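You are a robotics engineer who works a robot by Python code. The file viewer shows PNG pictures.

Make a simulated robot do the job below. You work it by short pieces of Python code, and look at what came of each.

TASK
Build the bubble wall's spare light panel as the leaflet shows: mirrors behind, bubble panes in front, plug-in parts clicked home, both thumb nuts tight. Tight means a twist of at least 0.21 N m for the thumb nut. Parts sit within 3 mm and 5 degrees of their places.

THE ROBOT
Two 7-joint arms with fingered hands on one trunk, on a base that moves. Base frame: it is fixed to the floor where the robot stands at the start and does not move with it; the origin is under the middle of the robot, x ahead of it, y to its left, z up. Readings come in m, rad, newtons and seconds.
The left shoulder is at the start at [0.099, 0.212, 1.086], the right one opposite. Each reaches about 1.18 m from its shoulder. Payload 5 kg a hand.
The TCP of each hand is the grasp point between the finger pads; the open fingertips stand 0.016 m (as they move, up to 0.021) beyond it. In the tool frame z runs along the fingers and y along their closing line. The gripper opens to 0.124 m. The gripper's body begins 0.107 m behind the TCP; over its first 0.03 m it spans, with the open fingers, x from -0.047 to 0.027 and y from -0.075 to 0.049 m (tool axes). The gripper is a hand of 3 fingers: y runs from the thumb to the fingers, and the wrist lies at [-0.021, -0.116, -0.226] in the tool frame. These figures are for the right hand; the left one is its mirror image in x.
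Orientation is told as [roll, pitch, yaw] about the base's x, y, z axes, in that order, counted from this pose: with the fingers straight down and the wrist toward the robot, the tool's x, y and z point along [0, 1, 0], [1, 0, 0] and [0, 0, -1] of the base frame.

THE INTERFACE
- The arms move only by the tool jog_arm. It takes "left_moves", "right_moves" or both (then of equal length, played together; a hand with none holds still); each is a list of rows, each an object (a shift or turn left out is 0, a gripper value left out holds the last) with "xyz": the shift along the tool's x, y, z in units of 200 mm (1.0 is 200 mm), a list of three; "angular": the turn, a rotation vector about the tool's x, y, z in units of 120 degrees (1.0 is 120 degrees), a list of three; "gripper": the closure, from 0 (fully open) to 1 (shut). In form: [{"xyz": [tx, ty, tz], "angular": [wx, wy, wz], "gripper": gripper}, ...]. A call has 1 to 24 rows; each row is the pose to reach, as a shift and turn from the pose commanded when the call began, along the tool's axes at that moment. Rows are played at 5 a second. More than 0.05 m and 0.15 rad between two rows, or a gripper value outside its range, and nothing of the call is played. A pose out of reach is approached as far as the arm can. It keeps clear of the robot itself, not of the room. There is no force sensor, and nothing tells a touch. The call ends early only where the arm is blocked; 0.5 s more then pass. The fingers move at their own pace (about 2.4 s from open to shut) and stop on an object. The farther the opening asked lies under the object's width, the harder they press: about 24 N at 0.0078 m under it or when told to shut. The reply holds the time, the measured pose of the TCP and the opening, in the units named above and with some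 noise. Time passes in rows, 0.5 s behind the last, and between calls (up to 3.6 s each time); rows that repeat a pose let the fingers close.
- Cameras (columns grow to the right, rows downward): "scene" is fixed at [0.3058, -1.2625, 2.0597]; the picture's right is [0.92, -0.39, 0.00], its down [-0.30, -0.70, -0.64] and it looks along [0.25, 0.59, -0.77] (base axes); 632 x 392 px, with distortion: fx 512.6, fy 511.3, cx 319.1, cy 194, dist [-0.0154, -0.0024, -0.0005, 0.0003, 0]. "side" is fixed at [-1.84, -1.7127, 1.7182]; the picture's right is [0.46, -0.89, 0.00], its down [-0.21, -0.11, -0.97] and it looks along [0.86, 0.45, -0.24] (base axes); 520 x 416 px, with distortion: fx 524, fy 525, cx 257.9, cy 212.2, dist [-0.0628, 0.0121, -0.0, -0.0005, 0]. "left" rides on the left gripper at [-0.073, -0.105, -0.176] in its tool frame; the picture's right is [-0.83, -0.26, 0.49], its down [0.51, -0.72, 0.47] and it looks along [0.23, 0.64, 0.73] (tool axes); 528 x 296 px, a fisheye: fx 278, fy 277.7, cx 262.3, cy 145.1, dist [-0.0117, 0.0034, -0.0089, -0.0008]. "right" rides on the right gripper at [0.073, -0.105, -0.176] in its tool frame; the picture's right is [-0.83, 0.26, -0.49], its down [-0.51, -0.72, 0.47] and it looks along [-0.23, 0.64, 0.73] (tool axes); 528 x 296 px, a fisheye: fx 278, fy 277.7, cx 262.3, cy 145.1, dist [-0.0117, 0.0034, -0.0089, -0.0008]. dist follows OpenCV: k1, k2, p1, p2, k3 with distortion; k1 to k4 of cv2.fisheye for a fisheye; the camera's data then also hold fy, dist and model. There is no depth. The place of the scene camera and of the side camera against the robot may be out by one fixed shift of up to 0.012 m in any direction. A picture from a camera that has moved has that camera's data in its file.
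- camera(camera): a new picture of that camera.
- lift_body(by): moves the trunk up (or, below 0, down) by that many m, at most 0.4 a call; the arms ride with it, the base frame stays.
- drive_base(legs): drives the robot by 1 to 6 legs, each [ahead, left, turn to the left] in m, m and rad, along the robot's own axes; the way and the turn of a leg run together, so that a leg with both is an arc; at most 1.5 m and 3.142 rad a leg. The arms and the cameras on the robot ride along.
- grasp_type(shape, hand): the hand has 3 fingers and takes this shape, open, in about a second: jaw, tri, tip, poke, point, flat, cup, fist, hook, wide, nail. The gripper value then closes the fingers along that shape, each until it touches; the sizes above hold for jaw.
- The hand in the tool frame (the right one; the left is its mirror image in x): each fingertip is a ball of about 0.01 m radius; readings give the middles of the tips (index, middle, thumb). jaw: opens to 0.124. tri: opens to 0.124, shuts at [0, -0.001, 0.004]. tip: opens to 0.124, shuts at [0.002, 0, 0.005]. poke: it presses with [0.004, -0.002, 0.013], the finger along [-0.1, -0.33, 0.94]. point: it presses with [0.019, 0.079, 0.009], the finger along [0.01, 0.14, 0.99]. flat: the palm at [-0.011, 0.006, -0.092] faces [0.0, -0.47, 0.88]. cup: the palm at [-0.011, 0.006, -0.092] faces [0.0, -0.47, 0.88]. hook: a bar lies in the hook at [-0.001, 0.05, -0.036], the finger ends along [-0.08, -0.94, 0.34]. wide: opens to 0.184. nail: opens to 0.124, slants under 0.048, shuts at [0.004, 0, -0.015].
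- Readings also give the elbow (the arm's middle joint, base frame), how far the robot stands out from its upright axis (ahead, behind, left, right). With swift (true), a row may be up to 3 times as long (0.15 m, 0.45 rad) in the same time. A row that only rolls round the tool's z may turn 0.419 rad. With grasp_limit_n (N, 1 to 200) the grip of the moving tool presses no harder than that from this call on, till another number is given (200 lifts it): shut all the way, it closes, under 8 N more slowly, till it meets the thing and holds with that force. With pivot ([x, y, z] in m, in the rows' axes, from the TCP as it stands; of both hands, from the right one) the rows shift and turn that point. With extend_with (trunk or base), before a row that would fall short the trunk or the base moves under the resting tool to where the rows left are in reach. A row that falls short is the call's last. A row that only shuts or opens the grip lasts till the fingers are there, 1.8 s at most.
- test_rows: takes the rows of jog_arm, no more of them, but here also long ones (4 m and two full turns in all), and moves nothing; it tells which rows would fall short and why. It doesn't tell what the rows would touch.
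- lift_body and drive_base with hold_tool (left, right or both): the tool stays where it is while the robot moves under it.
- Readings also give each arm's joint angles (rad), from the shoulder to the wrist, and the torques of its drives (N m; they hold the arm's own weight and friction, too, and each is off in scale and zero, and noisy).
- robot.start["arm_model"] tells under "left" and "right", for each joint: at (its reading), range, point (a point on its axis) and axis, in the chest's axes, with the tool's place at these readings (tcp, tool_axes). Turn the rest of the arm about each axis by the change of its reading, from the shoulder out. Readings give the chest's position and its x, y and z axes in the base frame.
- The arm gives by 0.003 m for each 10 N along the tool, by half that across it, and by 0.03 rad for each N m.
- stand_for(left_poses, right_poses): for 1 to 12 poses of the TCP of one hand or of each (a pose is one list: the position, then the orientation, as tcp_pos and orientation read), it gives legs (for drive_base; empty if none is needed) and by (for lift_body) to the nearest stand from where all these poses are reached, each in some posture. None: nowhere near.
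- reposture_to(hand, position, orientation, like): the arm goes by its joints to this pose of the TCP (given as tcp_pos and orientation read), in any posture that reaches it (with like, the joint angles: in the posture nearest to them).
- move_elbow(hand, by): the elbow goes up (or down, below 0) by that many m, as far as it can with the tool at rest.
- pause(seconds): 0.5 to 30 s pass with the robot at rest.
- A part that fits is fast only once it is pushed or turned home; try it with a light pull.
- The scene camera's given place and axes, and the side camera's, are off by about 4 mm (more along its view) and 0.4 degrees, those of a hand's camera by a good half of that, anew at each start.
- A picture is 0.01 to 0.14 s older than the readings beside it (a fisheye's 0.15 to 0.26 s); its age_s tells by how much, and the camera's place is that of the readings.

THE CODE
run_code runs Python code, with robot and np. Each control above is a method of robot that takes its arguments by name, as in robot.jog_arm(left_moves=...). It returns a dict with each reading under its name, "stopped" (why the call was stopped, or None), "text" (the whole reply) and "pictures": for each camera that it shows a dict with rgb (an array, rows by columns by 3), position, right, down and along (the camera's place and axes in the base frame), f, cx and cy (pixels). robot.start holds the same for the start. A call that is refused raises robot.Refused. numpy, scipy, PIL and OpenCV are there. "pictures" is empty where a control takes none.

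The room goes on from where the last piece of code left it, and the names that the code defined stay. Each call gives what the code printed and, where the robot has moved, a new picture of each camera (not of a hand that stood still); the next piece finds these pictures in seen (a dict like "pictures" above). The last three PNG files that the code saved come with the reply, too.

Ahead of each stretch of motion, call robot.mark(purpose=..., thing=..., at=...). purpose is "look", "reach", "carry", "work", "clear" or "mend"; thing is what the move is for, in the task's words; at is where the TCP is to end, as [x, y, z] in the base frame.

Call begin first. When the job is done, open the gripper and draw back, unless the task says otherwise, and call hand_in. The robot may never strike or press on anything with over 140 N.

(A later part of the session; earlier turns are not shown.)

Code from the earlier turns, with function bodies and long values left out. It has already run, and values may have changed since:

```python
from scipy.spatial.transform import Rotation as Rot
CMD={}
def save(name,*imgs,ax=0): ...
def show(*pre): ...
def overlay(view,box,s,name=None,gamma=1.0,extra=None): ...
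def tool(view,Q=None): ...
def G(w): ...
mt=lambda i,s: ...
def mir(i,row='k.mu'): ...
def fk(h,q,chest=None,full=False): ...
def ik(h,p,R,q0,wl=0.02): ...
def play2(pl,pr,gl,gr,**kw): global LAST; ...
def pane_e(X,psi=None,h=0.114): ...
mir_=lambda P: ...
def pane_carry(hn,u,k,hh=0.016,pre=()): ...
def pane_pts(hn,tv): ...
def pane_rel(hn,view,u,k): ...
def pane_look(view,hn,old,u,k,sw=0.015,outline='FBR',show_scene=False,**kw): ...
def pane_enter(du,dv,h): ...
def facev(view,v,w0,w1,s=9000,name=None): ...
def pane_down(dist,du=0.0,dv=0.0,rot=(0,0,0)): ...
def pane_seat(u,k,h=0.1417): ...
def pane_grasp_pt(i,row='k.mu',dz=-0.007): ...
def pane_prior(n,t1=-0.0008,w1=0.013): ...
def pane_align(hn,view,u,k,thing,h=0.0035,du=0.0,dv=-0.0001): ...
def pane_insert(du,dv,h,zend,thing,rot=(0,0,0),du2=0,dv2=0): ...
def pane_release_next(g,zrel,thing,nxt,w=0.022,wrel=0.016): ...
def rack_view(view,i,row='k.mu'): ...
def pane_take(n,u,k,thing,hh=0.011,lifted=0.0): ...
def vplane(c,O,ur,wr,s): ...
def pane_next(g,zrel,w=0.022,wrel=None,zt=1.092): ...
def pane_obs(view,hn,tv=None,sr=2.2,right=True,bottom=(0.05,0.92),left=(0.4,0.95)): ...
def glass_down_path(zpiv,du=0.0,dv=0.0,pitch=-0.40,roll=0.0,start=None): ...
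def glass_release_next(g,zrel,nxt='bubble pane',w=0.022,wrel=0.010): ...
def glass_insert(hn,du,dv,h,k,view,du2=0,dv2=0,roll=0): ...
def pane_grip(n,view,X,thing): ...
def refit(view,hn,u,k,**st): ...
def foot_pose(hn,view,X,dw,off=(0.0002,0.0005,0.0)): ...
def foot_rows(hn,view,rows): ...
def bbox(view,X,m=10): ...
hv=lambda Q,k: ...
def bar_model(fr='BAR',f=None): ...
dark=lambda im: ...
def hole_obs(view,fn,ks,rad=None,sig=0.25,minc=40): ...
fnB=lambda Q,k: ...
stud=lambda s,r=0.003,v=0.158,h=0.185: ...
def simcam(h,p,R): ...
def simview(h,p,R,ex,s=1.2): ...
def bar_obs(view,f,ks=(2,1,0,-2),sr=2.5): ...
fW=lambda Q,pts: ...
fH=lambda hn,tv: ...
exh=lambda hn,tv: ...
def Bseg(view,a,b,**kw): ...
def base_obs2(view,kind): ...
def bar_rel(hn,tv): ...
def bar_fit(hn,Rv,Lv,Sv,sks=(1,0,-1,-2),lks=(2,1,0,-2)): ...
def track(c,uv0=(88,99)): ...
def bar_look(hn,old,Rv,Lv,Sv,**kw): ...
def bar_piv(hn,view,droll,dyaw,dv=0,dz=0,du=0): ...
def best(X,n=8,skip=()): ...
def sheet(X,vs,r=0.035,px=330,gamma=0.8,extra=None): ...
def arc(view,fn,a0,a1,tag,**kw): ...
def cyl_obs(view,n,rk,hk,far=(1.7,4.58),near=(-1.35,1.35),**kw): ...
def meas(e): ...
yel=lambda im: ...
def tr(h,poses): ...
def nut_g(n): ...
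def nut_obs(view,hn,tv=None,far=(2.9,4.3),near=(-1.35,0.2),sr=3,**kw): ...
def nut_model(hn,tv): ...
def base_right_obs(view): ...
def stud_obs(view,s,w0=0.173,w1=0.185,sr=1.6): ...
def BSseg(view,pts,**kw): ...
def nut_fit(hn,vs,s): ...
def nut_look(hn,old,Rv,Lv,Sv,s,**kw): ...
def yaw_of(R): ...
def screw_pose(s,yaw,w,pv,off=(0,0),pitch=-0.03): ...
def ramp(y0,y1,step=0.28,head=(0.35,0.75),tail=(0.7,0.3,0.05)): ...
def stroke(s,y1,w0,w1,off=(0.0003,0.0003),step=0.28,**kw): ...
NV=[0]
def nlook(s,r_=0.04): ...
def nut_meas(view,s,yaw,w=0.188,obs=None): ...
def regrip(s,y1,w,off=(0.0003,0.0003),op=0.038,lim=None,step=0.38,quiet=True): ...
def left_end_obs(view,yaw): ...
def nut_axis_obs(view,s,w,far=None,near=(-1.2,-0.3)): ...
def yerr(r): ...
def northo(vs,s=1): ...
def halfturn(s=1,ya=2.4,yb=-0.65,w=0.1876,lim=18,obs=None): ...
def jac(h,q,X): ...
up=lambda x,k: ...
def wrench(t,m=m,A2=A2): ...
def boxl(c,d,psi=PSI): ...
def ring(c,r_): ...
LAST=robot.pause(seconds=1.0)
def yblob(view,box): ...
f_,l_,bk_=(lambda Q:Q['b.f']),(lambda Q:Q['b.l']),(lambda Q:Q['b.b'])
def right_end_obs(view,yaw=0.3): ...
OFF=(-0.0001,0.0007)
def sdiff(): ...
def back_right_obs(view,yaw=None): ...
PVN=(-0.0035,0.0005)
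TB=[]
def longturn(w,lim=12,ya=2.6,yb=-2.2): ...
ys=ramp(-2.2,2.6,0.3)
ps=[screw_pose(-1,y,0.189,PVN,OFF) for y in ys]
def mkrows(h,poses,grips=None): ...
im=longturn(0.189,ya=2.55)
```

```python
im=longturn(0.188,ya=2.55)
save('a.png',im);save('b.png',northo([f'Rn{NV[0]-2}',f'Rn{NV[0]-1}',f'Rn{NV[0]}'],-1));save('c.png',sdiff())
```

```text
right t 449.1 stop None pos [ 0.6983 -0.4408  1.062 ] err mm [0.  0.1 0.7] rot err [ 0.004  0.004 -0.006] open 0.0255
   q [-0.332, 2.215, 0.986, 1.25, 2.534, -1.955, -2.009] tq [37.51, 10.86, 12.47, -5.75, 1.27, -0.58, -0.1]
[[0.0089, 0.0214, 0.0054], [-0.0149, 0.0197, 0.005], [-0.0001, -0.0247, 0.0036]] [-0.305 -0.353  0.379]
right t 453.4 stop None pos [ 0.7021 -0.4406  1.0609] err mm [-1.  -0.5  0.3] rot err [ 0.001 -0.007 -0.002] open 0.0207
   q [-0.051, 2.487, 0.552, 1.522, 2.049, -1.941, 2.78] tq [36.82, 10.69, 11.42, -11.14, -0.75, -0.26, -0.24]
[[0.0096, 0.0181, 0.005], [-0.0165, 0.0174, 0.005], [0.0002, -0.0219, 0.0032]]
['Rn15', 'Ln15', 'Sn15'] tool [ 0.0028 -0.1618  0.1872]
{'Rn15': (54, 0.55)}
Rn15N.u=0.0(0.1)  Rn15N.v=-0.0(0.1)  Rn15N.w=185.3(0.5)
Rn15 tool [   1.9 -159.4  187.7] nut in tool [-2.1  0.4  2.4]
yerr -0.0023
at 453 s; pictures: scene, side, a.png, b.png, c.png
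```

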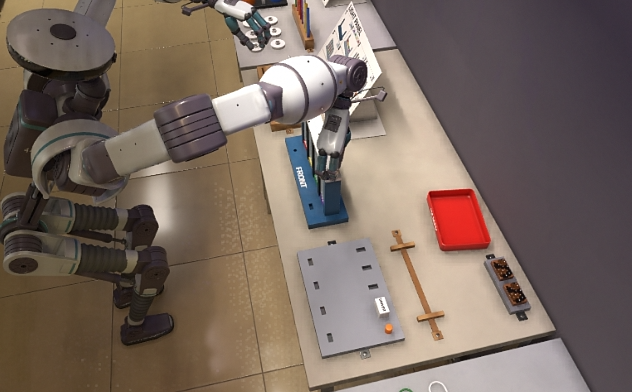

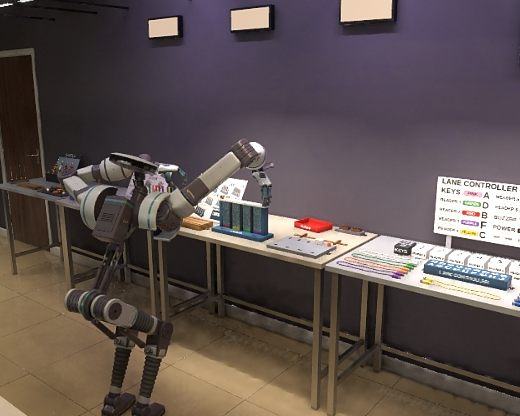

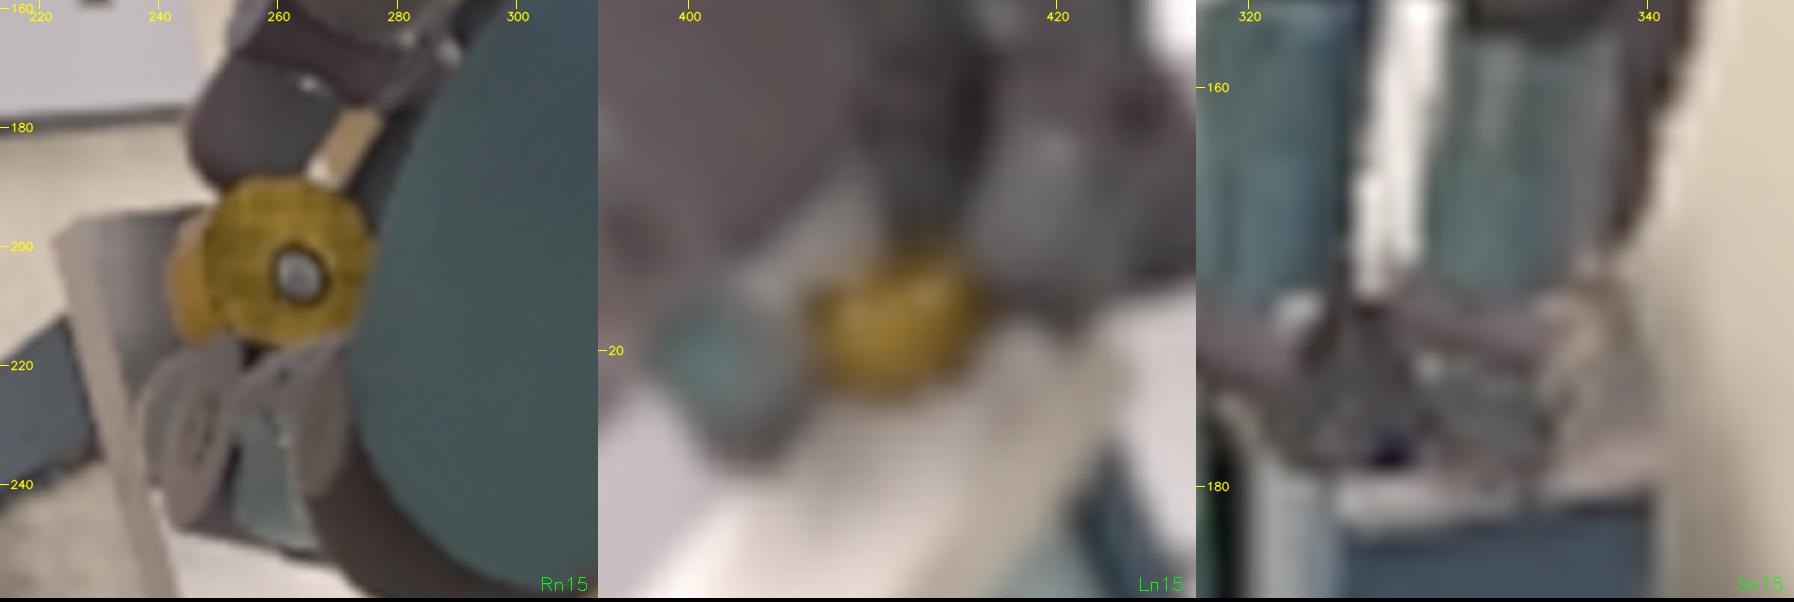

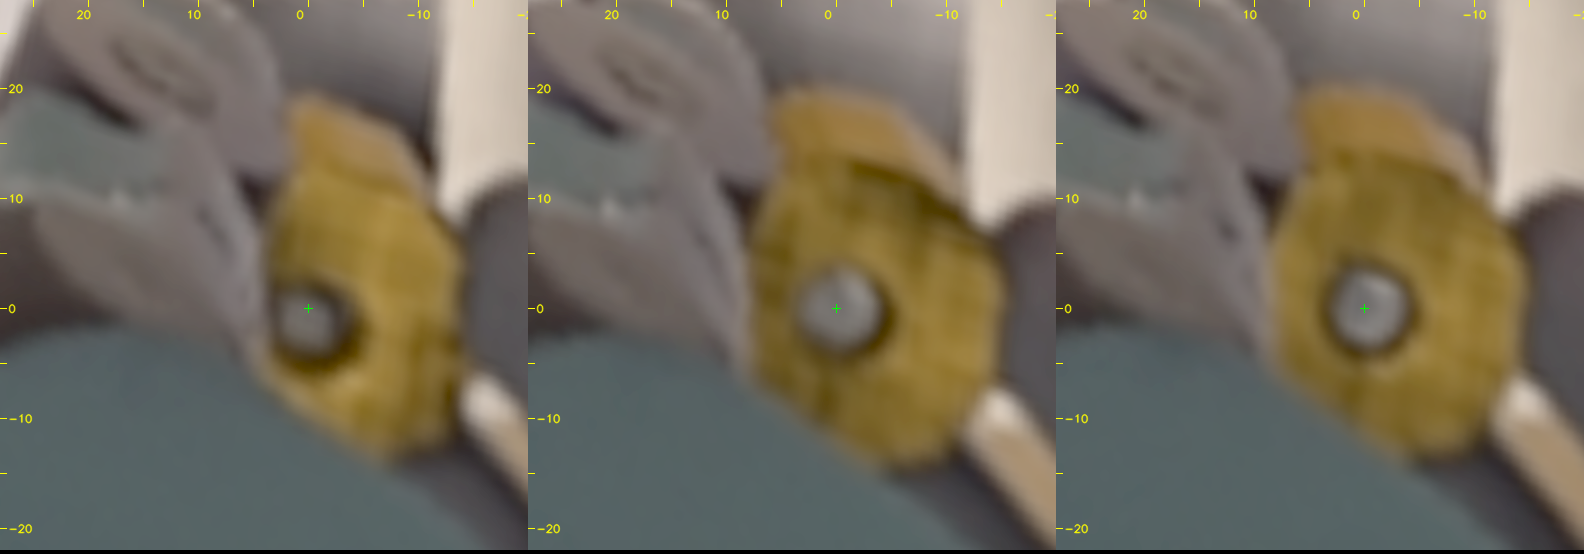

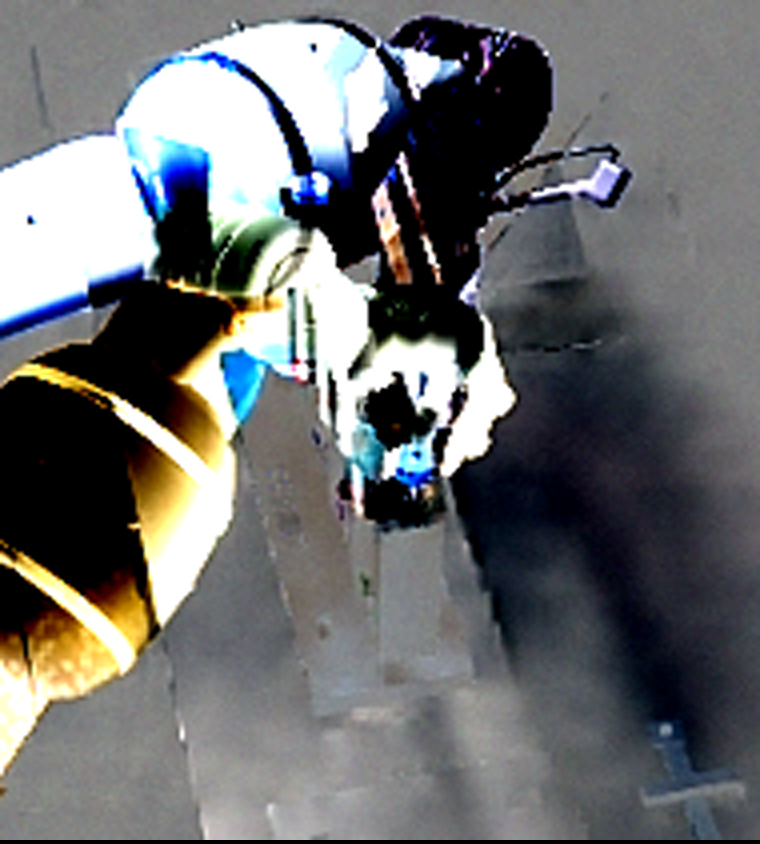

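```python
im=longturn(0.1877,ya=2.55)
save('a.png',im);save('b.png',northo([f'Rn{NV[0]-2}',f'Rn{NV[0]-1}',f'Rn{NV[0]}'],-1));save('c.png',sdiff())
```

```text
right t 458.7 stop None pos [ 0.6974 -0.4417  1.0618] err mm [-0.9 -0.8  0.8] rot err [ 0.002 -0.002 -0.002] open 0.0242
   q [-0.333, 2.21, 0.99, 1.255, 2.525, -1.95, -2.011] tq [37.68, 10.89, 12.61, -4.7, 1.15, -0.24, -0.19]
[[0.0091, 0.0198, 0.0056], [-0.0155, 0.0215, 0.0044], [-0.0003, -0.0251, 0.0043]] [-0.308 -0.358  0.376]
right t 462.9 stop None pos [ 0.7042 -0.4404  1.0608] err mm [ 1.1 -0.3  0.5] rot err [-0.    -0.007  0.002] open 0.0226
   q [-0.038, 2.506, 0.518, 1.522, 2.065, -1.92, 2.765] tq [37.63, 10.89, 11.23, -10.68, -0.28, -0.54, -0.25]
[[0.0079, 0.0187, 0.0049], [-0.016, 0.0192, 0.0046], [0.001, -0.022, 0.0024]]
['Rn16', 'Ln16', 'Sn16'] tool [ 0.0039 -0.1606  0.187 ]
{'Rn16': (49, 0.35)}
Rn16N.u=0.0(0.1)  Rn16N.v=-0.0(0.1)  Rn16N.w=185.5(0.4)
Rn16 tool [   2.  -159.   187.8] nut in tool [-1.9  0.8  2.2]
yerr 0.0017
at 463 s; pictures: scene, side, a.png, b.png, c.png
```

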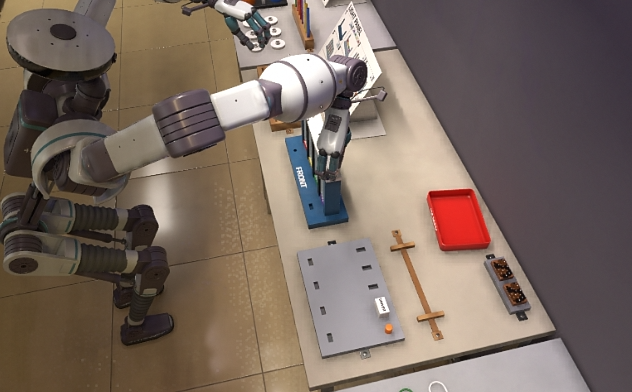

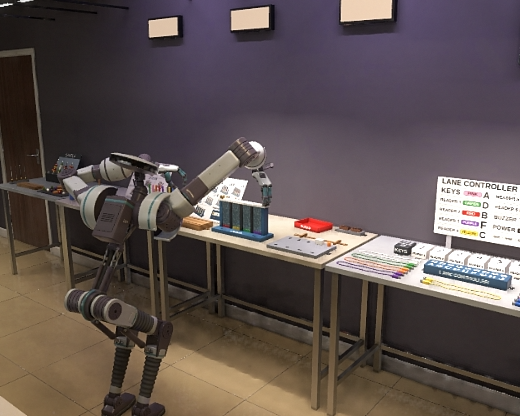

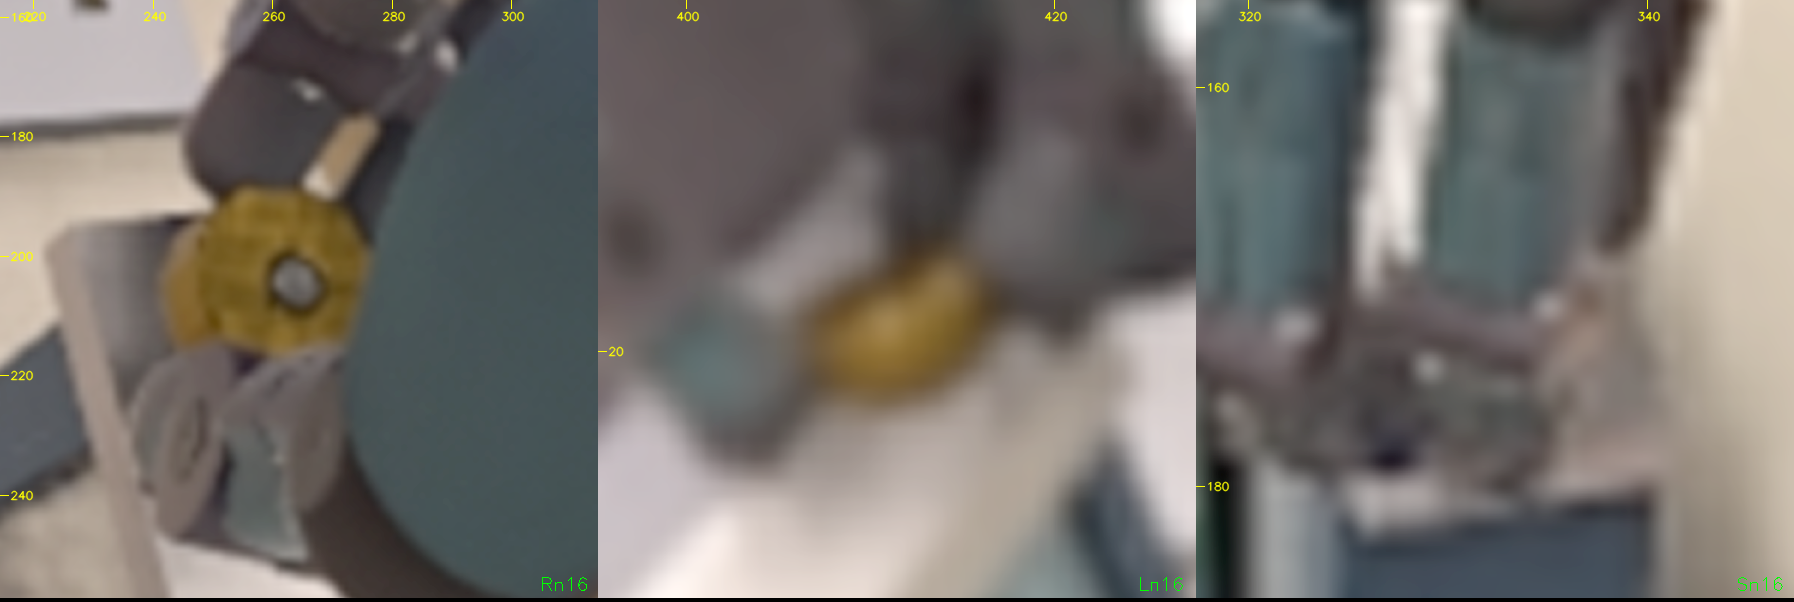

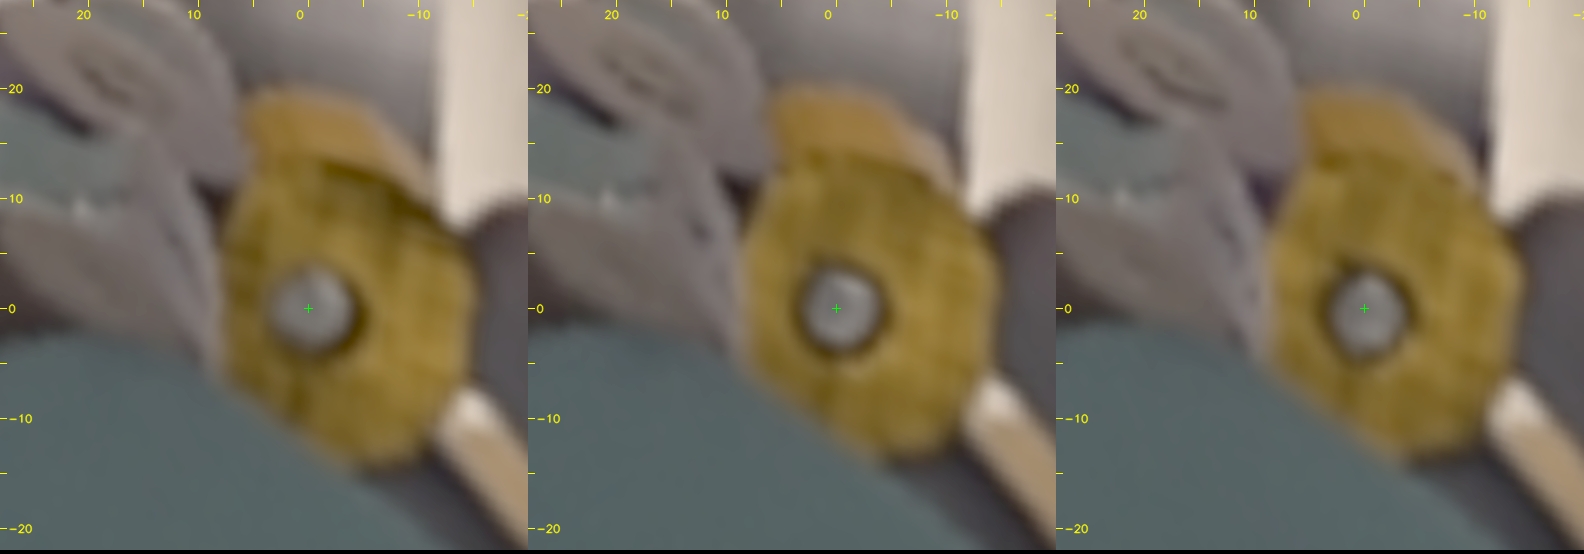

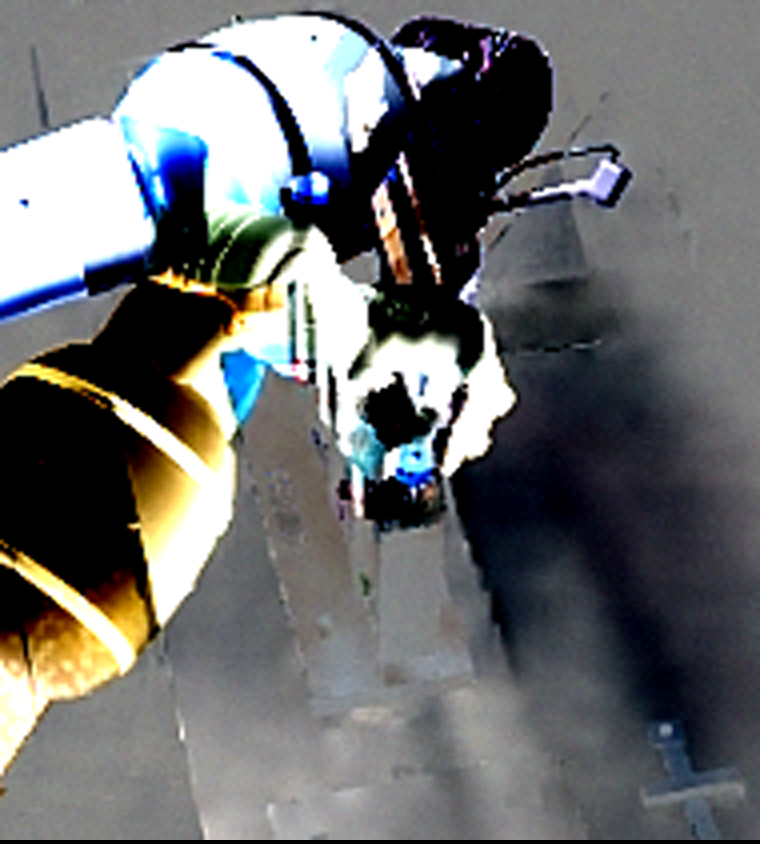

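```python
im=longturn(0.1877,ya=2.55)
save('a.png',im);save('b.png',northo([f'Rn{NV[0]-2}',f'Rn{NV[0]-1}',f'Rn{NV[0]}'],-1));save('c.png',sdiff())
```

```text
right t 468.2 stop None pos [ 0.6978 -0.441   1.0614] err mm [-0.5 -0.1  0.4] rot err [-0.002 -0.002 -0.   ] open 0.0276
   q [-0.312, 2.218, 0.956, 1.255, 2.538, -1.944, -2.023] tq [37.27, 9.58, 12.8, -5.35, 1.11, -0.42, -0.1]
[[0.0098, 0.0219, 0.0054], [-0.016, 0.0192, 0.0046], [-0.0002, -0.0248, 0.0038]] [-0.306 -0.355  0.381]
right t 472.4 stop None pos [ 0.7008 -0.4368  1.0594] err mm [-2.3  3.3 -0.9] rot err [ 0.001 -0.005  0.002] open 0.0194
   q [-0.031, 2.515, 0.503, 1.529, 2.075, -1.908, 2.761] tq [37.09, 9.74, 9.37, -16.3, -3.74, 0.22, 0.34]
[[0.0075, 0.0214, 0.0059], [-0.0155, 0.0146, 0.0046], [-0.0091, -0.0202, 0.0027]]
['Rn17', 'Ln17', 'Sn17'] tool [ 0.0007 -0.1586  0.1864]
{'Rn17': (33, 0.79)}
Rn17N.u=-0.0(0.1)  Rn17N.v=0.0(0.1)  Rn17N.w=183.7(0.6)
Rn17 tool [   2.2 -157.5  185.8] nut in tool [-1.2  2.1  2.1]
yerr 0.0017
at 473 s; pictures: scene, right, side, a.png, b.png, c.png
```

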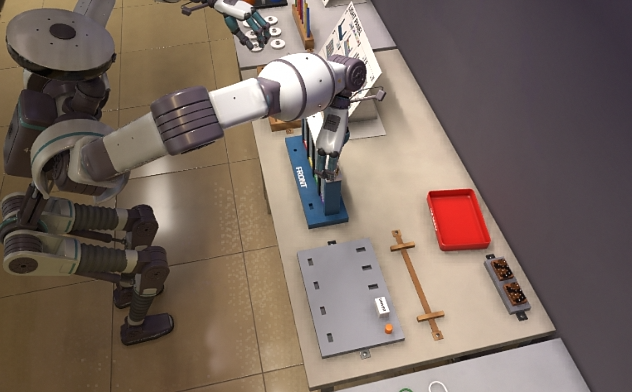

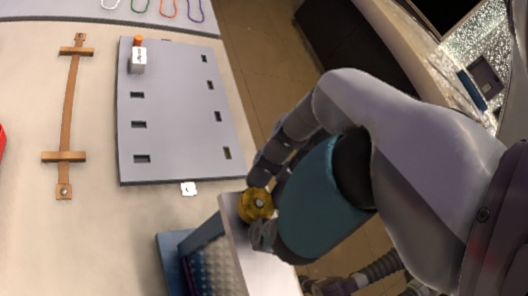

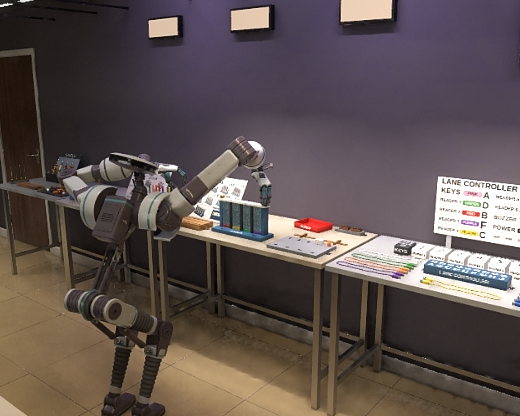

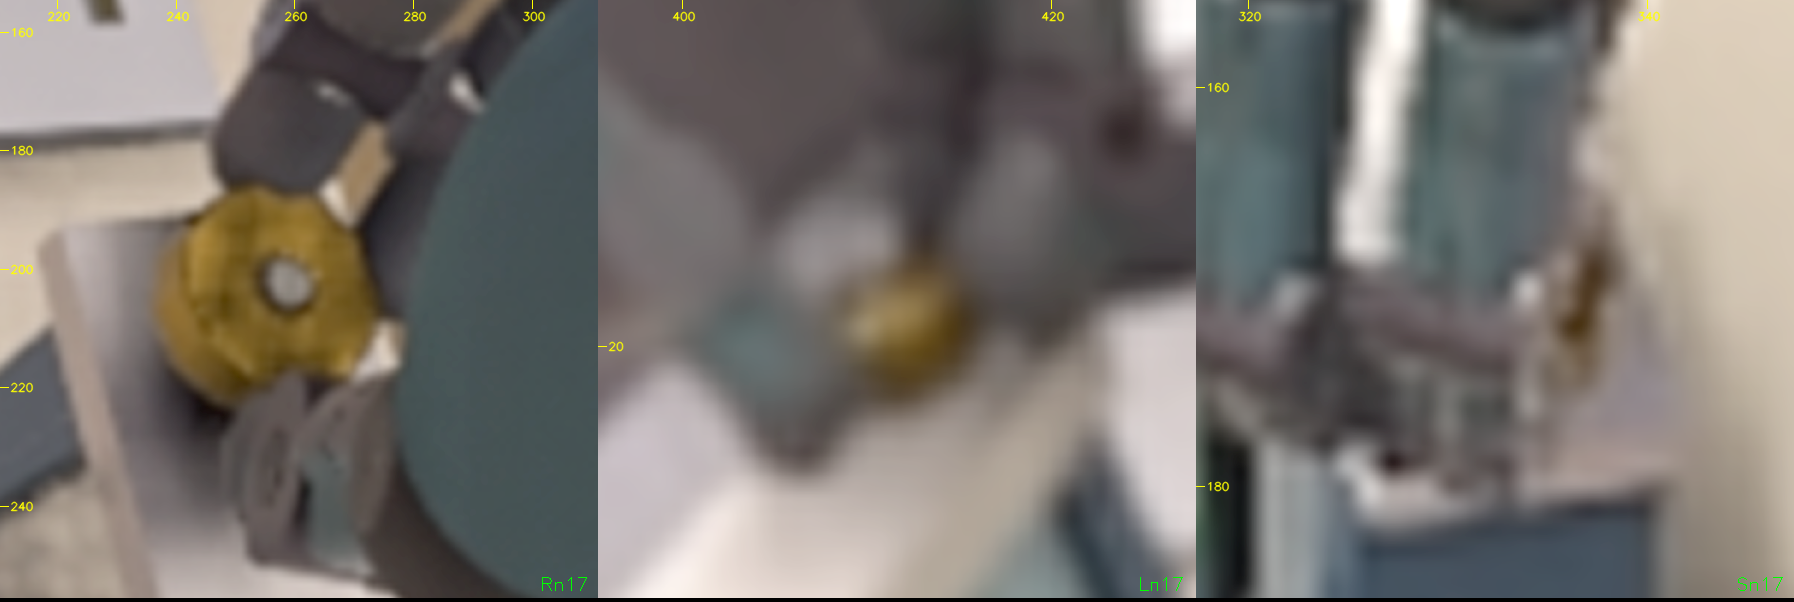

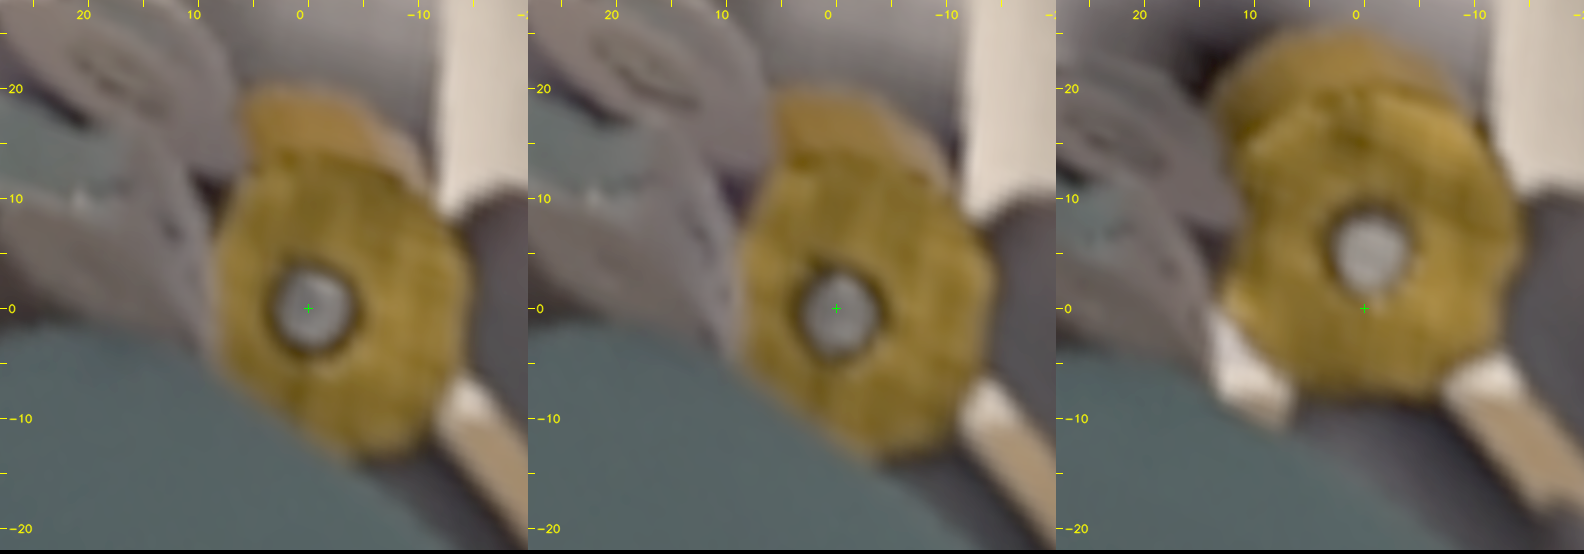

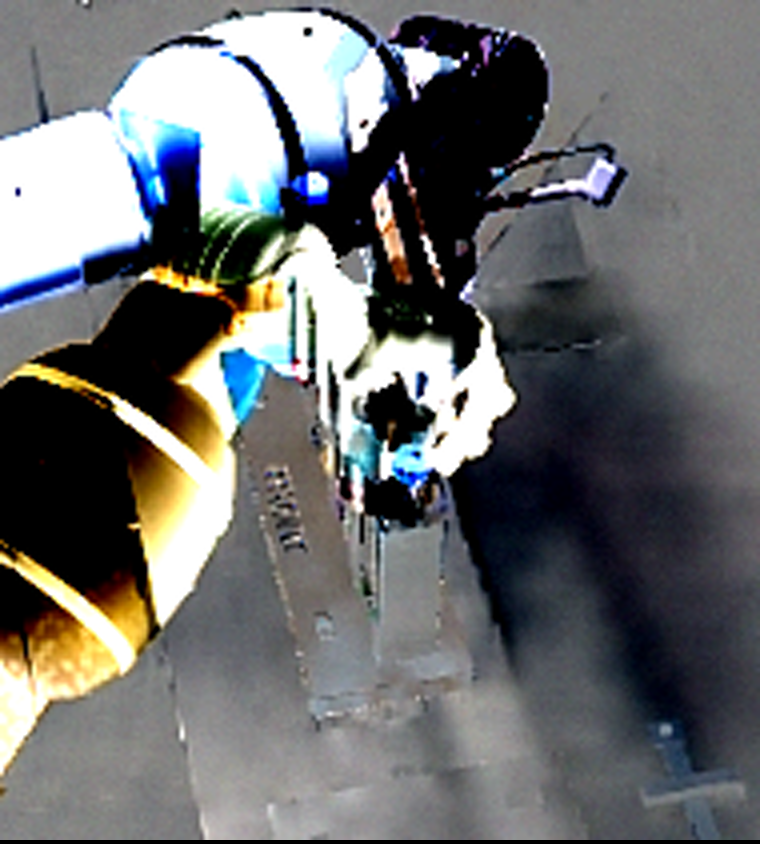

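```python
PVN=(0.0012,0.0008)
r=regrip(-1,0.25,0.1873,off=OFF,lim=200,op=0.042)
im=nlook(-1);v=f'Rn{NV[0]}';nut_meas(v,-1,0.25,w=0.184,obs=right_end_obs);print('lag',yaw_of(tool(v)[1])-0.25)
save('a.png',im);save('b.png',overlay(v,(0,0,300,296),4));save('c.png',sdiff());show(v+'.')
```

```text
right t 476.4 stop None pos [ 0.6993 -0.4395  1.0616] err mm [-0.2 -0.3  1.2] rot err [-0.003 -0.002  0.006] open 0.0265
   q [0.276, 1.878, 0.576, 1.948, 1.59, -1.049, 0.529] tq [21.67, 19.45, 14.83, -5.28, -0.47, 1.05, -0.14]
[[0.0075, 0.0214, 0.0059], [-0.0148, 0.0231, 0.0049], [-0.0003, -0.0254, 0.0045]] [-0.472 -0.471  0.363]
['Rn18', 'Ln18', 'Sn18'] tool [ 0.0003 -0.1604  0.1877]
{'Rn18': (92, 0.66)}
Rn18N.u=0.0(0.1)  Rn18N.v=0.0(0.1)  Rn18N.w=185.9(0.6)
Rn18 tool [   0.1 -159.7  187.4] nut in tool [1.1 0.1 1.6]
lag 0.0030705459471337404
Rn18.p0=0.0(0.3)  Rn18.r0=1.0(0.7)  Rn18.p1=0.8(0.2)  Rn18.r1=-0.1(0.7)  Rn18.p2=-0.2(0.3)  Rn18.r2=-1.2(0.7)
at 476 s; pictures: scene, right, side, a.png, b.png, c.png
```

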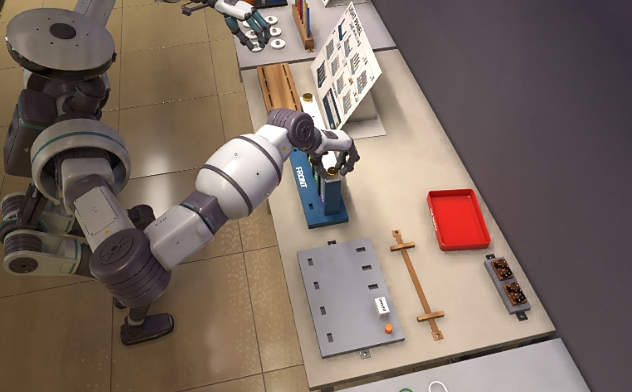

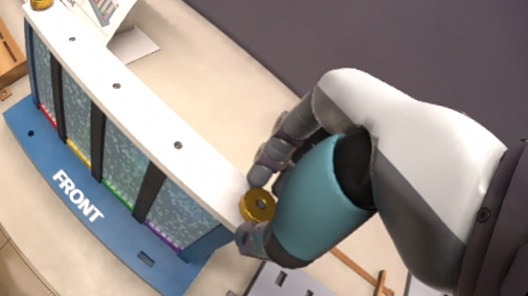

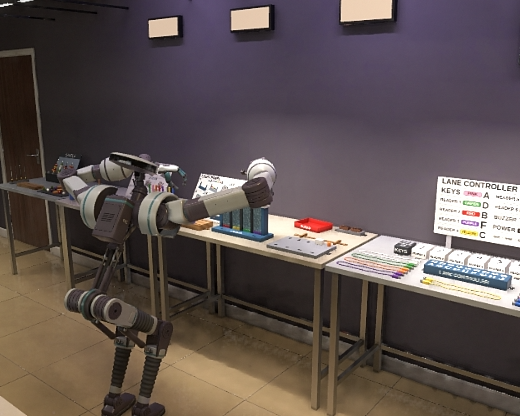

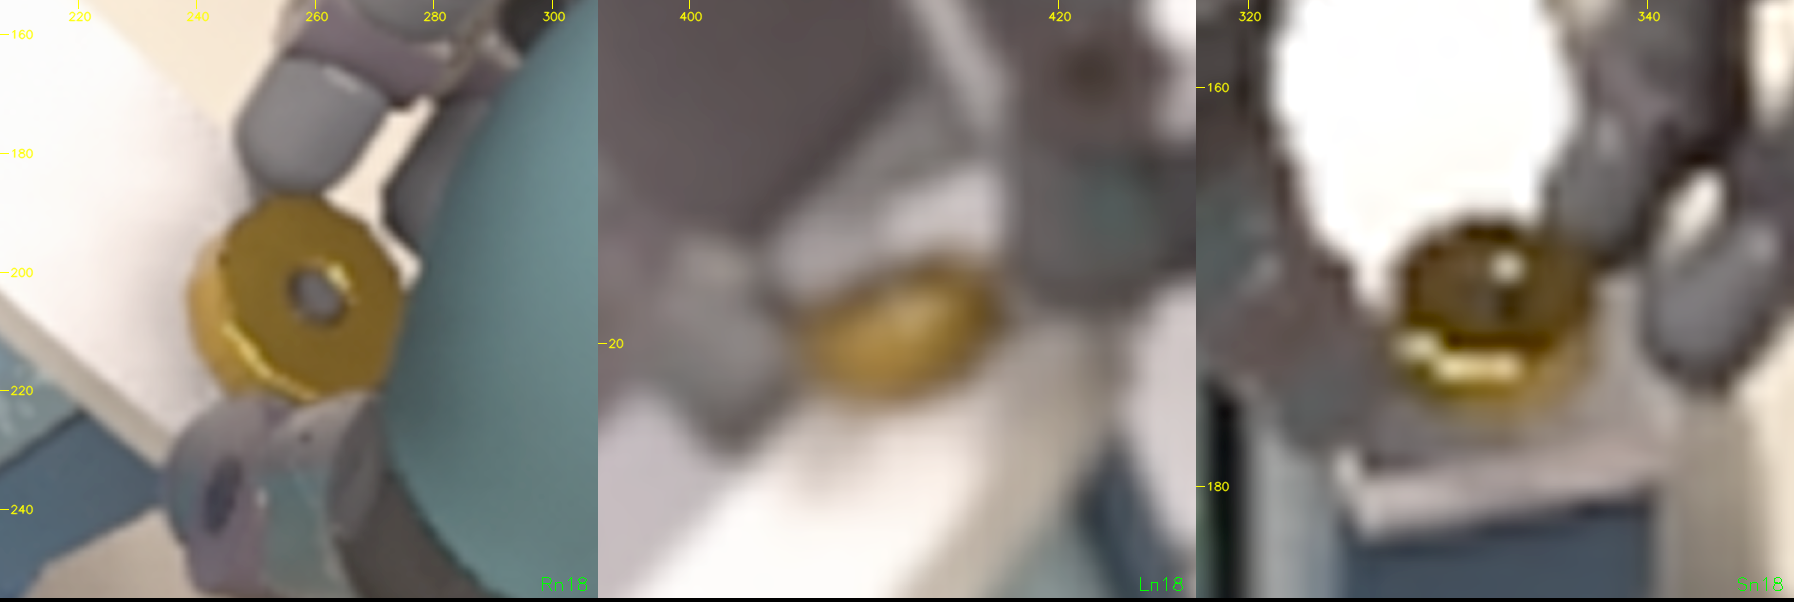

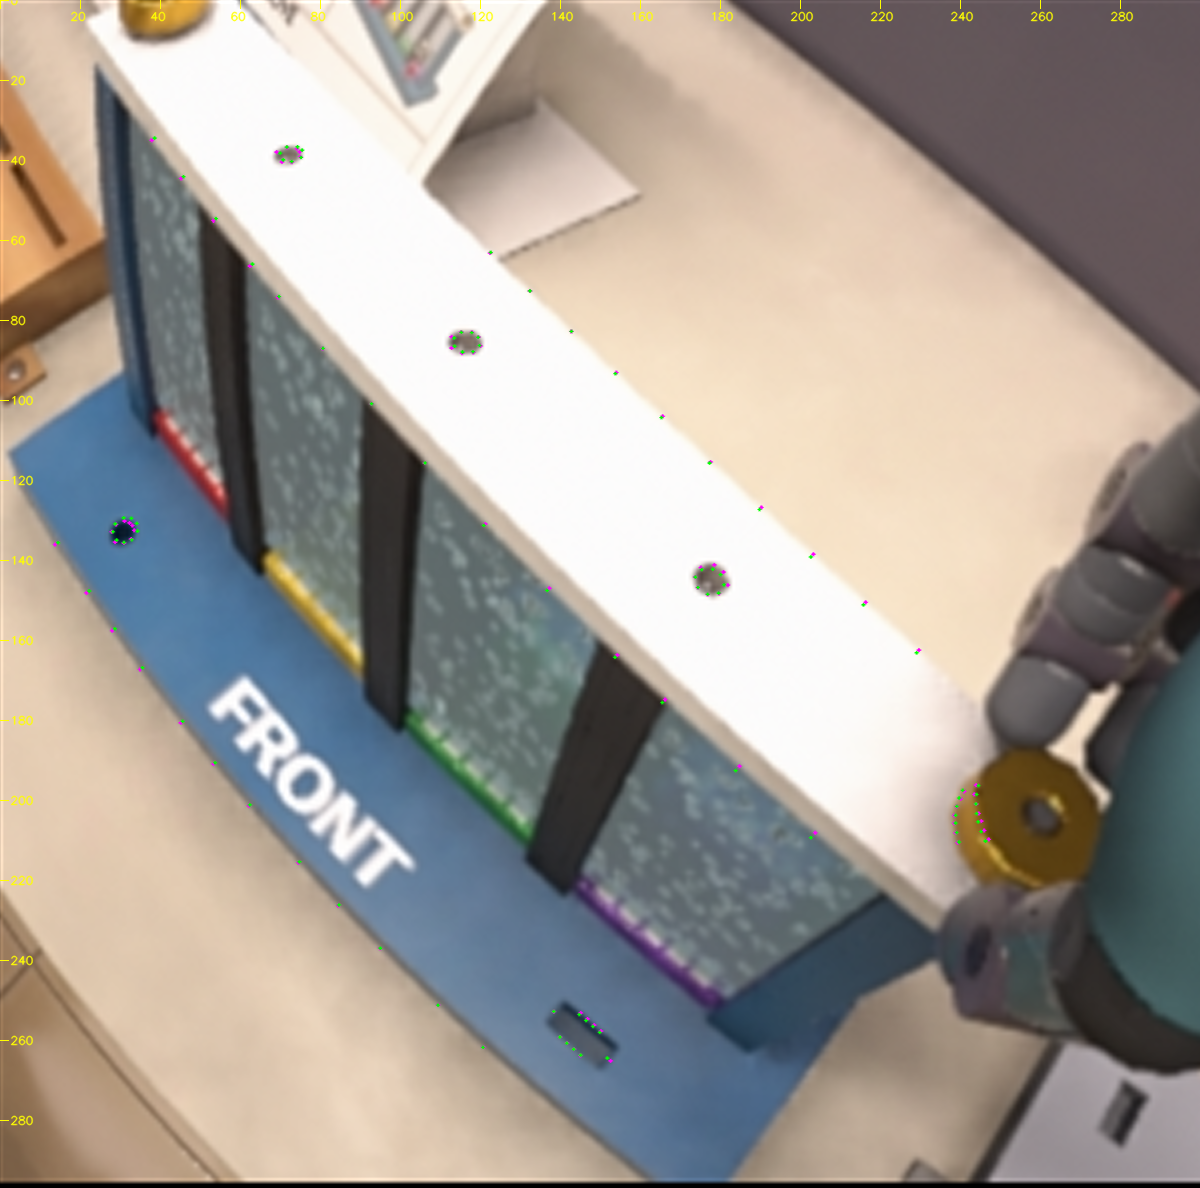

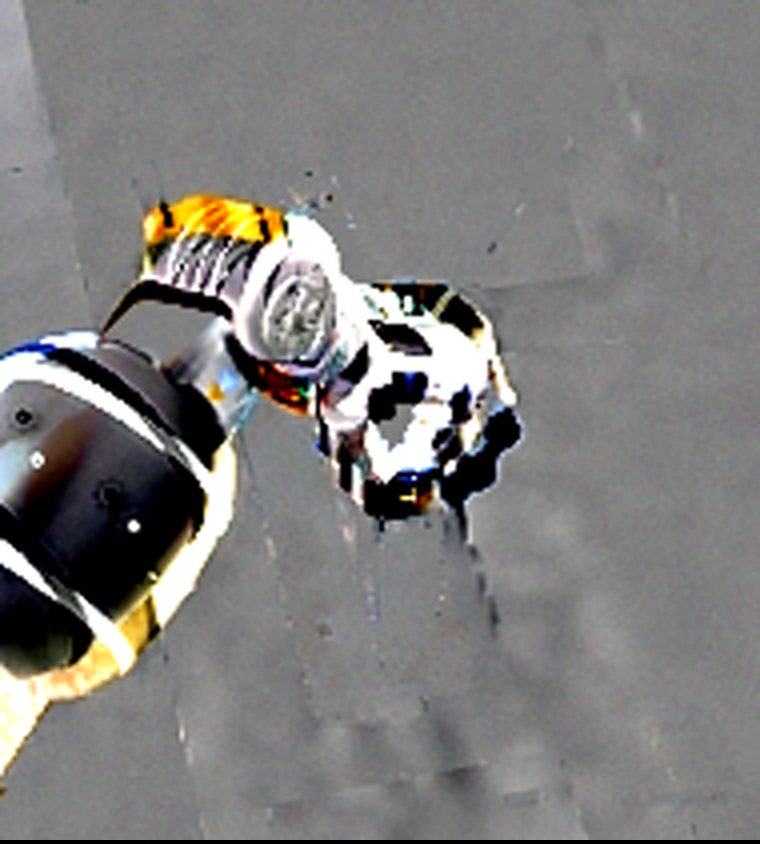

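```python
r0=LAST
r=stroke(-1,-0.15,0.1873,0.1873,off=OFF,step=0.11)
RS_=[r]+[robot.pause(seconds=0.5) for i in range(2)];LAST=RS_[-1]
TT3=np.array([r_['right_joint torques'] for r_ in RS_]);print(TT3)
for r_ in RS_: print(r_['right_fingertips'],r_['right_joint angles'],round(yerr(r_),4))
im=nlook(-1);v=f'Rn{NV[0]}';nut_meas(v,-1,-0.15,w=0.184,obs=right_end_obs);print('lag',yaw_of(tool(v)[1])+0.15)
save('a.png',im);save('b.png',northo(['Rn18',v],-1));save('c.png',sdiff())
```

```text
right t 478.2 stop None pos [ 0.7    -0.4379  1.0607] err mm [0.9 0.9 0.3] rot err [ 0.003 -0.001  0.002] open 0.0196
   q [0.288, 1.967, 0.545, 2.011, 1.407, -1.183, 1.054] tq [23.57, 18.01, 14.33, -8.6, -1.41, 0.38, -0.58]
[[0.0088, 0.0209, 0.0055], [-0.0162, 0.017, 0.0045], [0.0002, -0.0209, 0.003]]
[[23.57 18.01 14.33 -8.6  -1.41  0.38 -0.58]
 [23.4  16.53 14.28 -7.84 -1.42  0.24 -0.32]
 [23.34 18.03 15.17 -7.56 -1.41 -0.08 -0.25]]
[[0.0088, 0.0209, 0.0055], [-0.0162, 0.017, 0.0045], [0.0002, -0.0209, 0.003]] [0.288, 1.967, 0.545, 2.011, 1.407, -1.183, 1.054] 0.0017
[[0.0088, 0.0209, 0.0055], [-0.0162, 0.017, 0.0045], [0.0002, -0.0209, 0.003]] [0.286, 1.967, 0.545, 2.011, 1.407, -1.183, 1.054] 0.0037
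[[0.0088, 0.0209, 0.0055], [-0.0162, 0.017, 0.0045], [0.0002, -0.0209, 0.003]] [0.286, 1.967, 0.545, 2.011, 1.407, -1.183, 1.054] 0.0037
['Rn19', 'Ln19', 'Sn19'] tool [-0.0004 -0.1596  0.1871]
{'Rn19': (80, 0.51)}
Rn19N.u=-0.0(0.1)  Rn19N.v=-0.0(0.1)  Rn19N.w=184.1(0.5)
Rn19 tool [  -1.5 -158.8  186.6] nut in tool [0.4 1.3 2.5]
lag 0.0037705418967143023
at 479 s; pictures: scene, right, side, a.png, b.png, c.png
```

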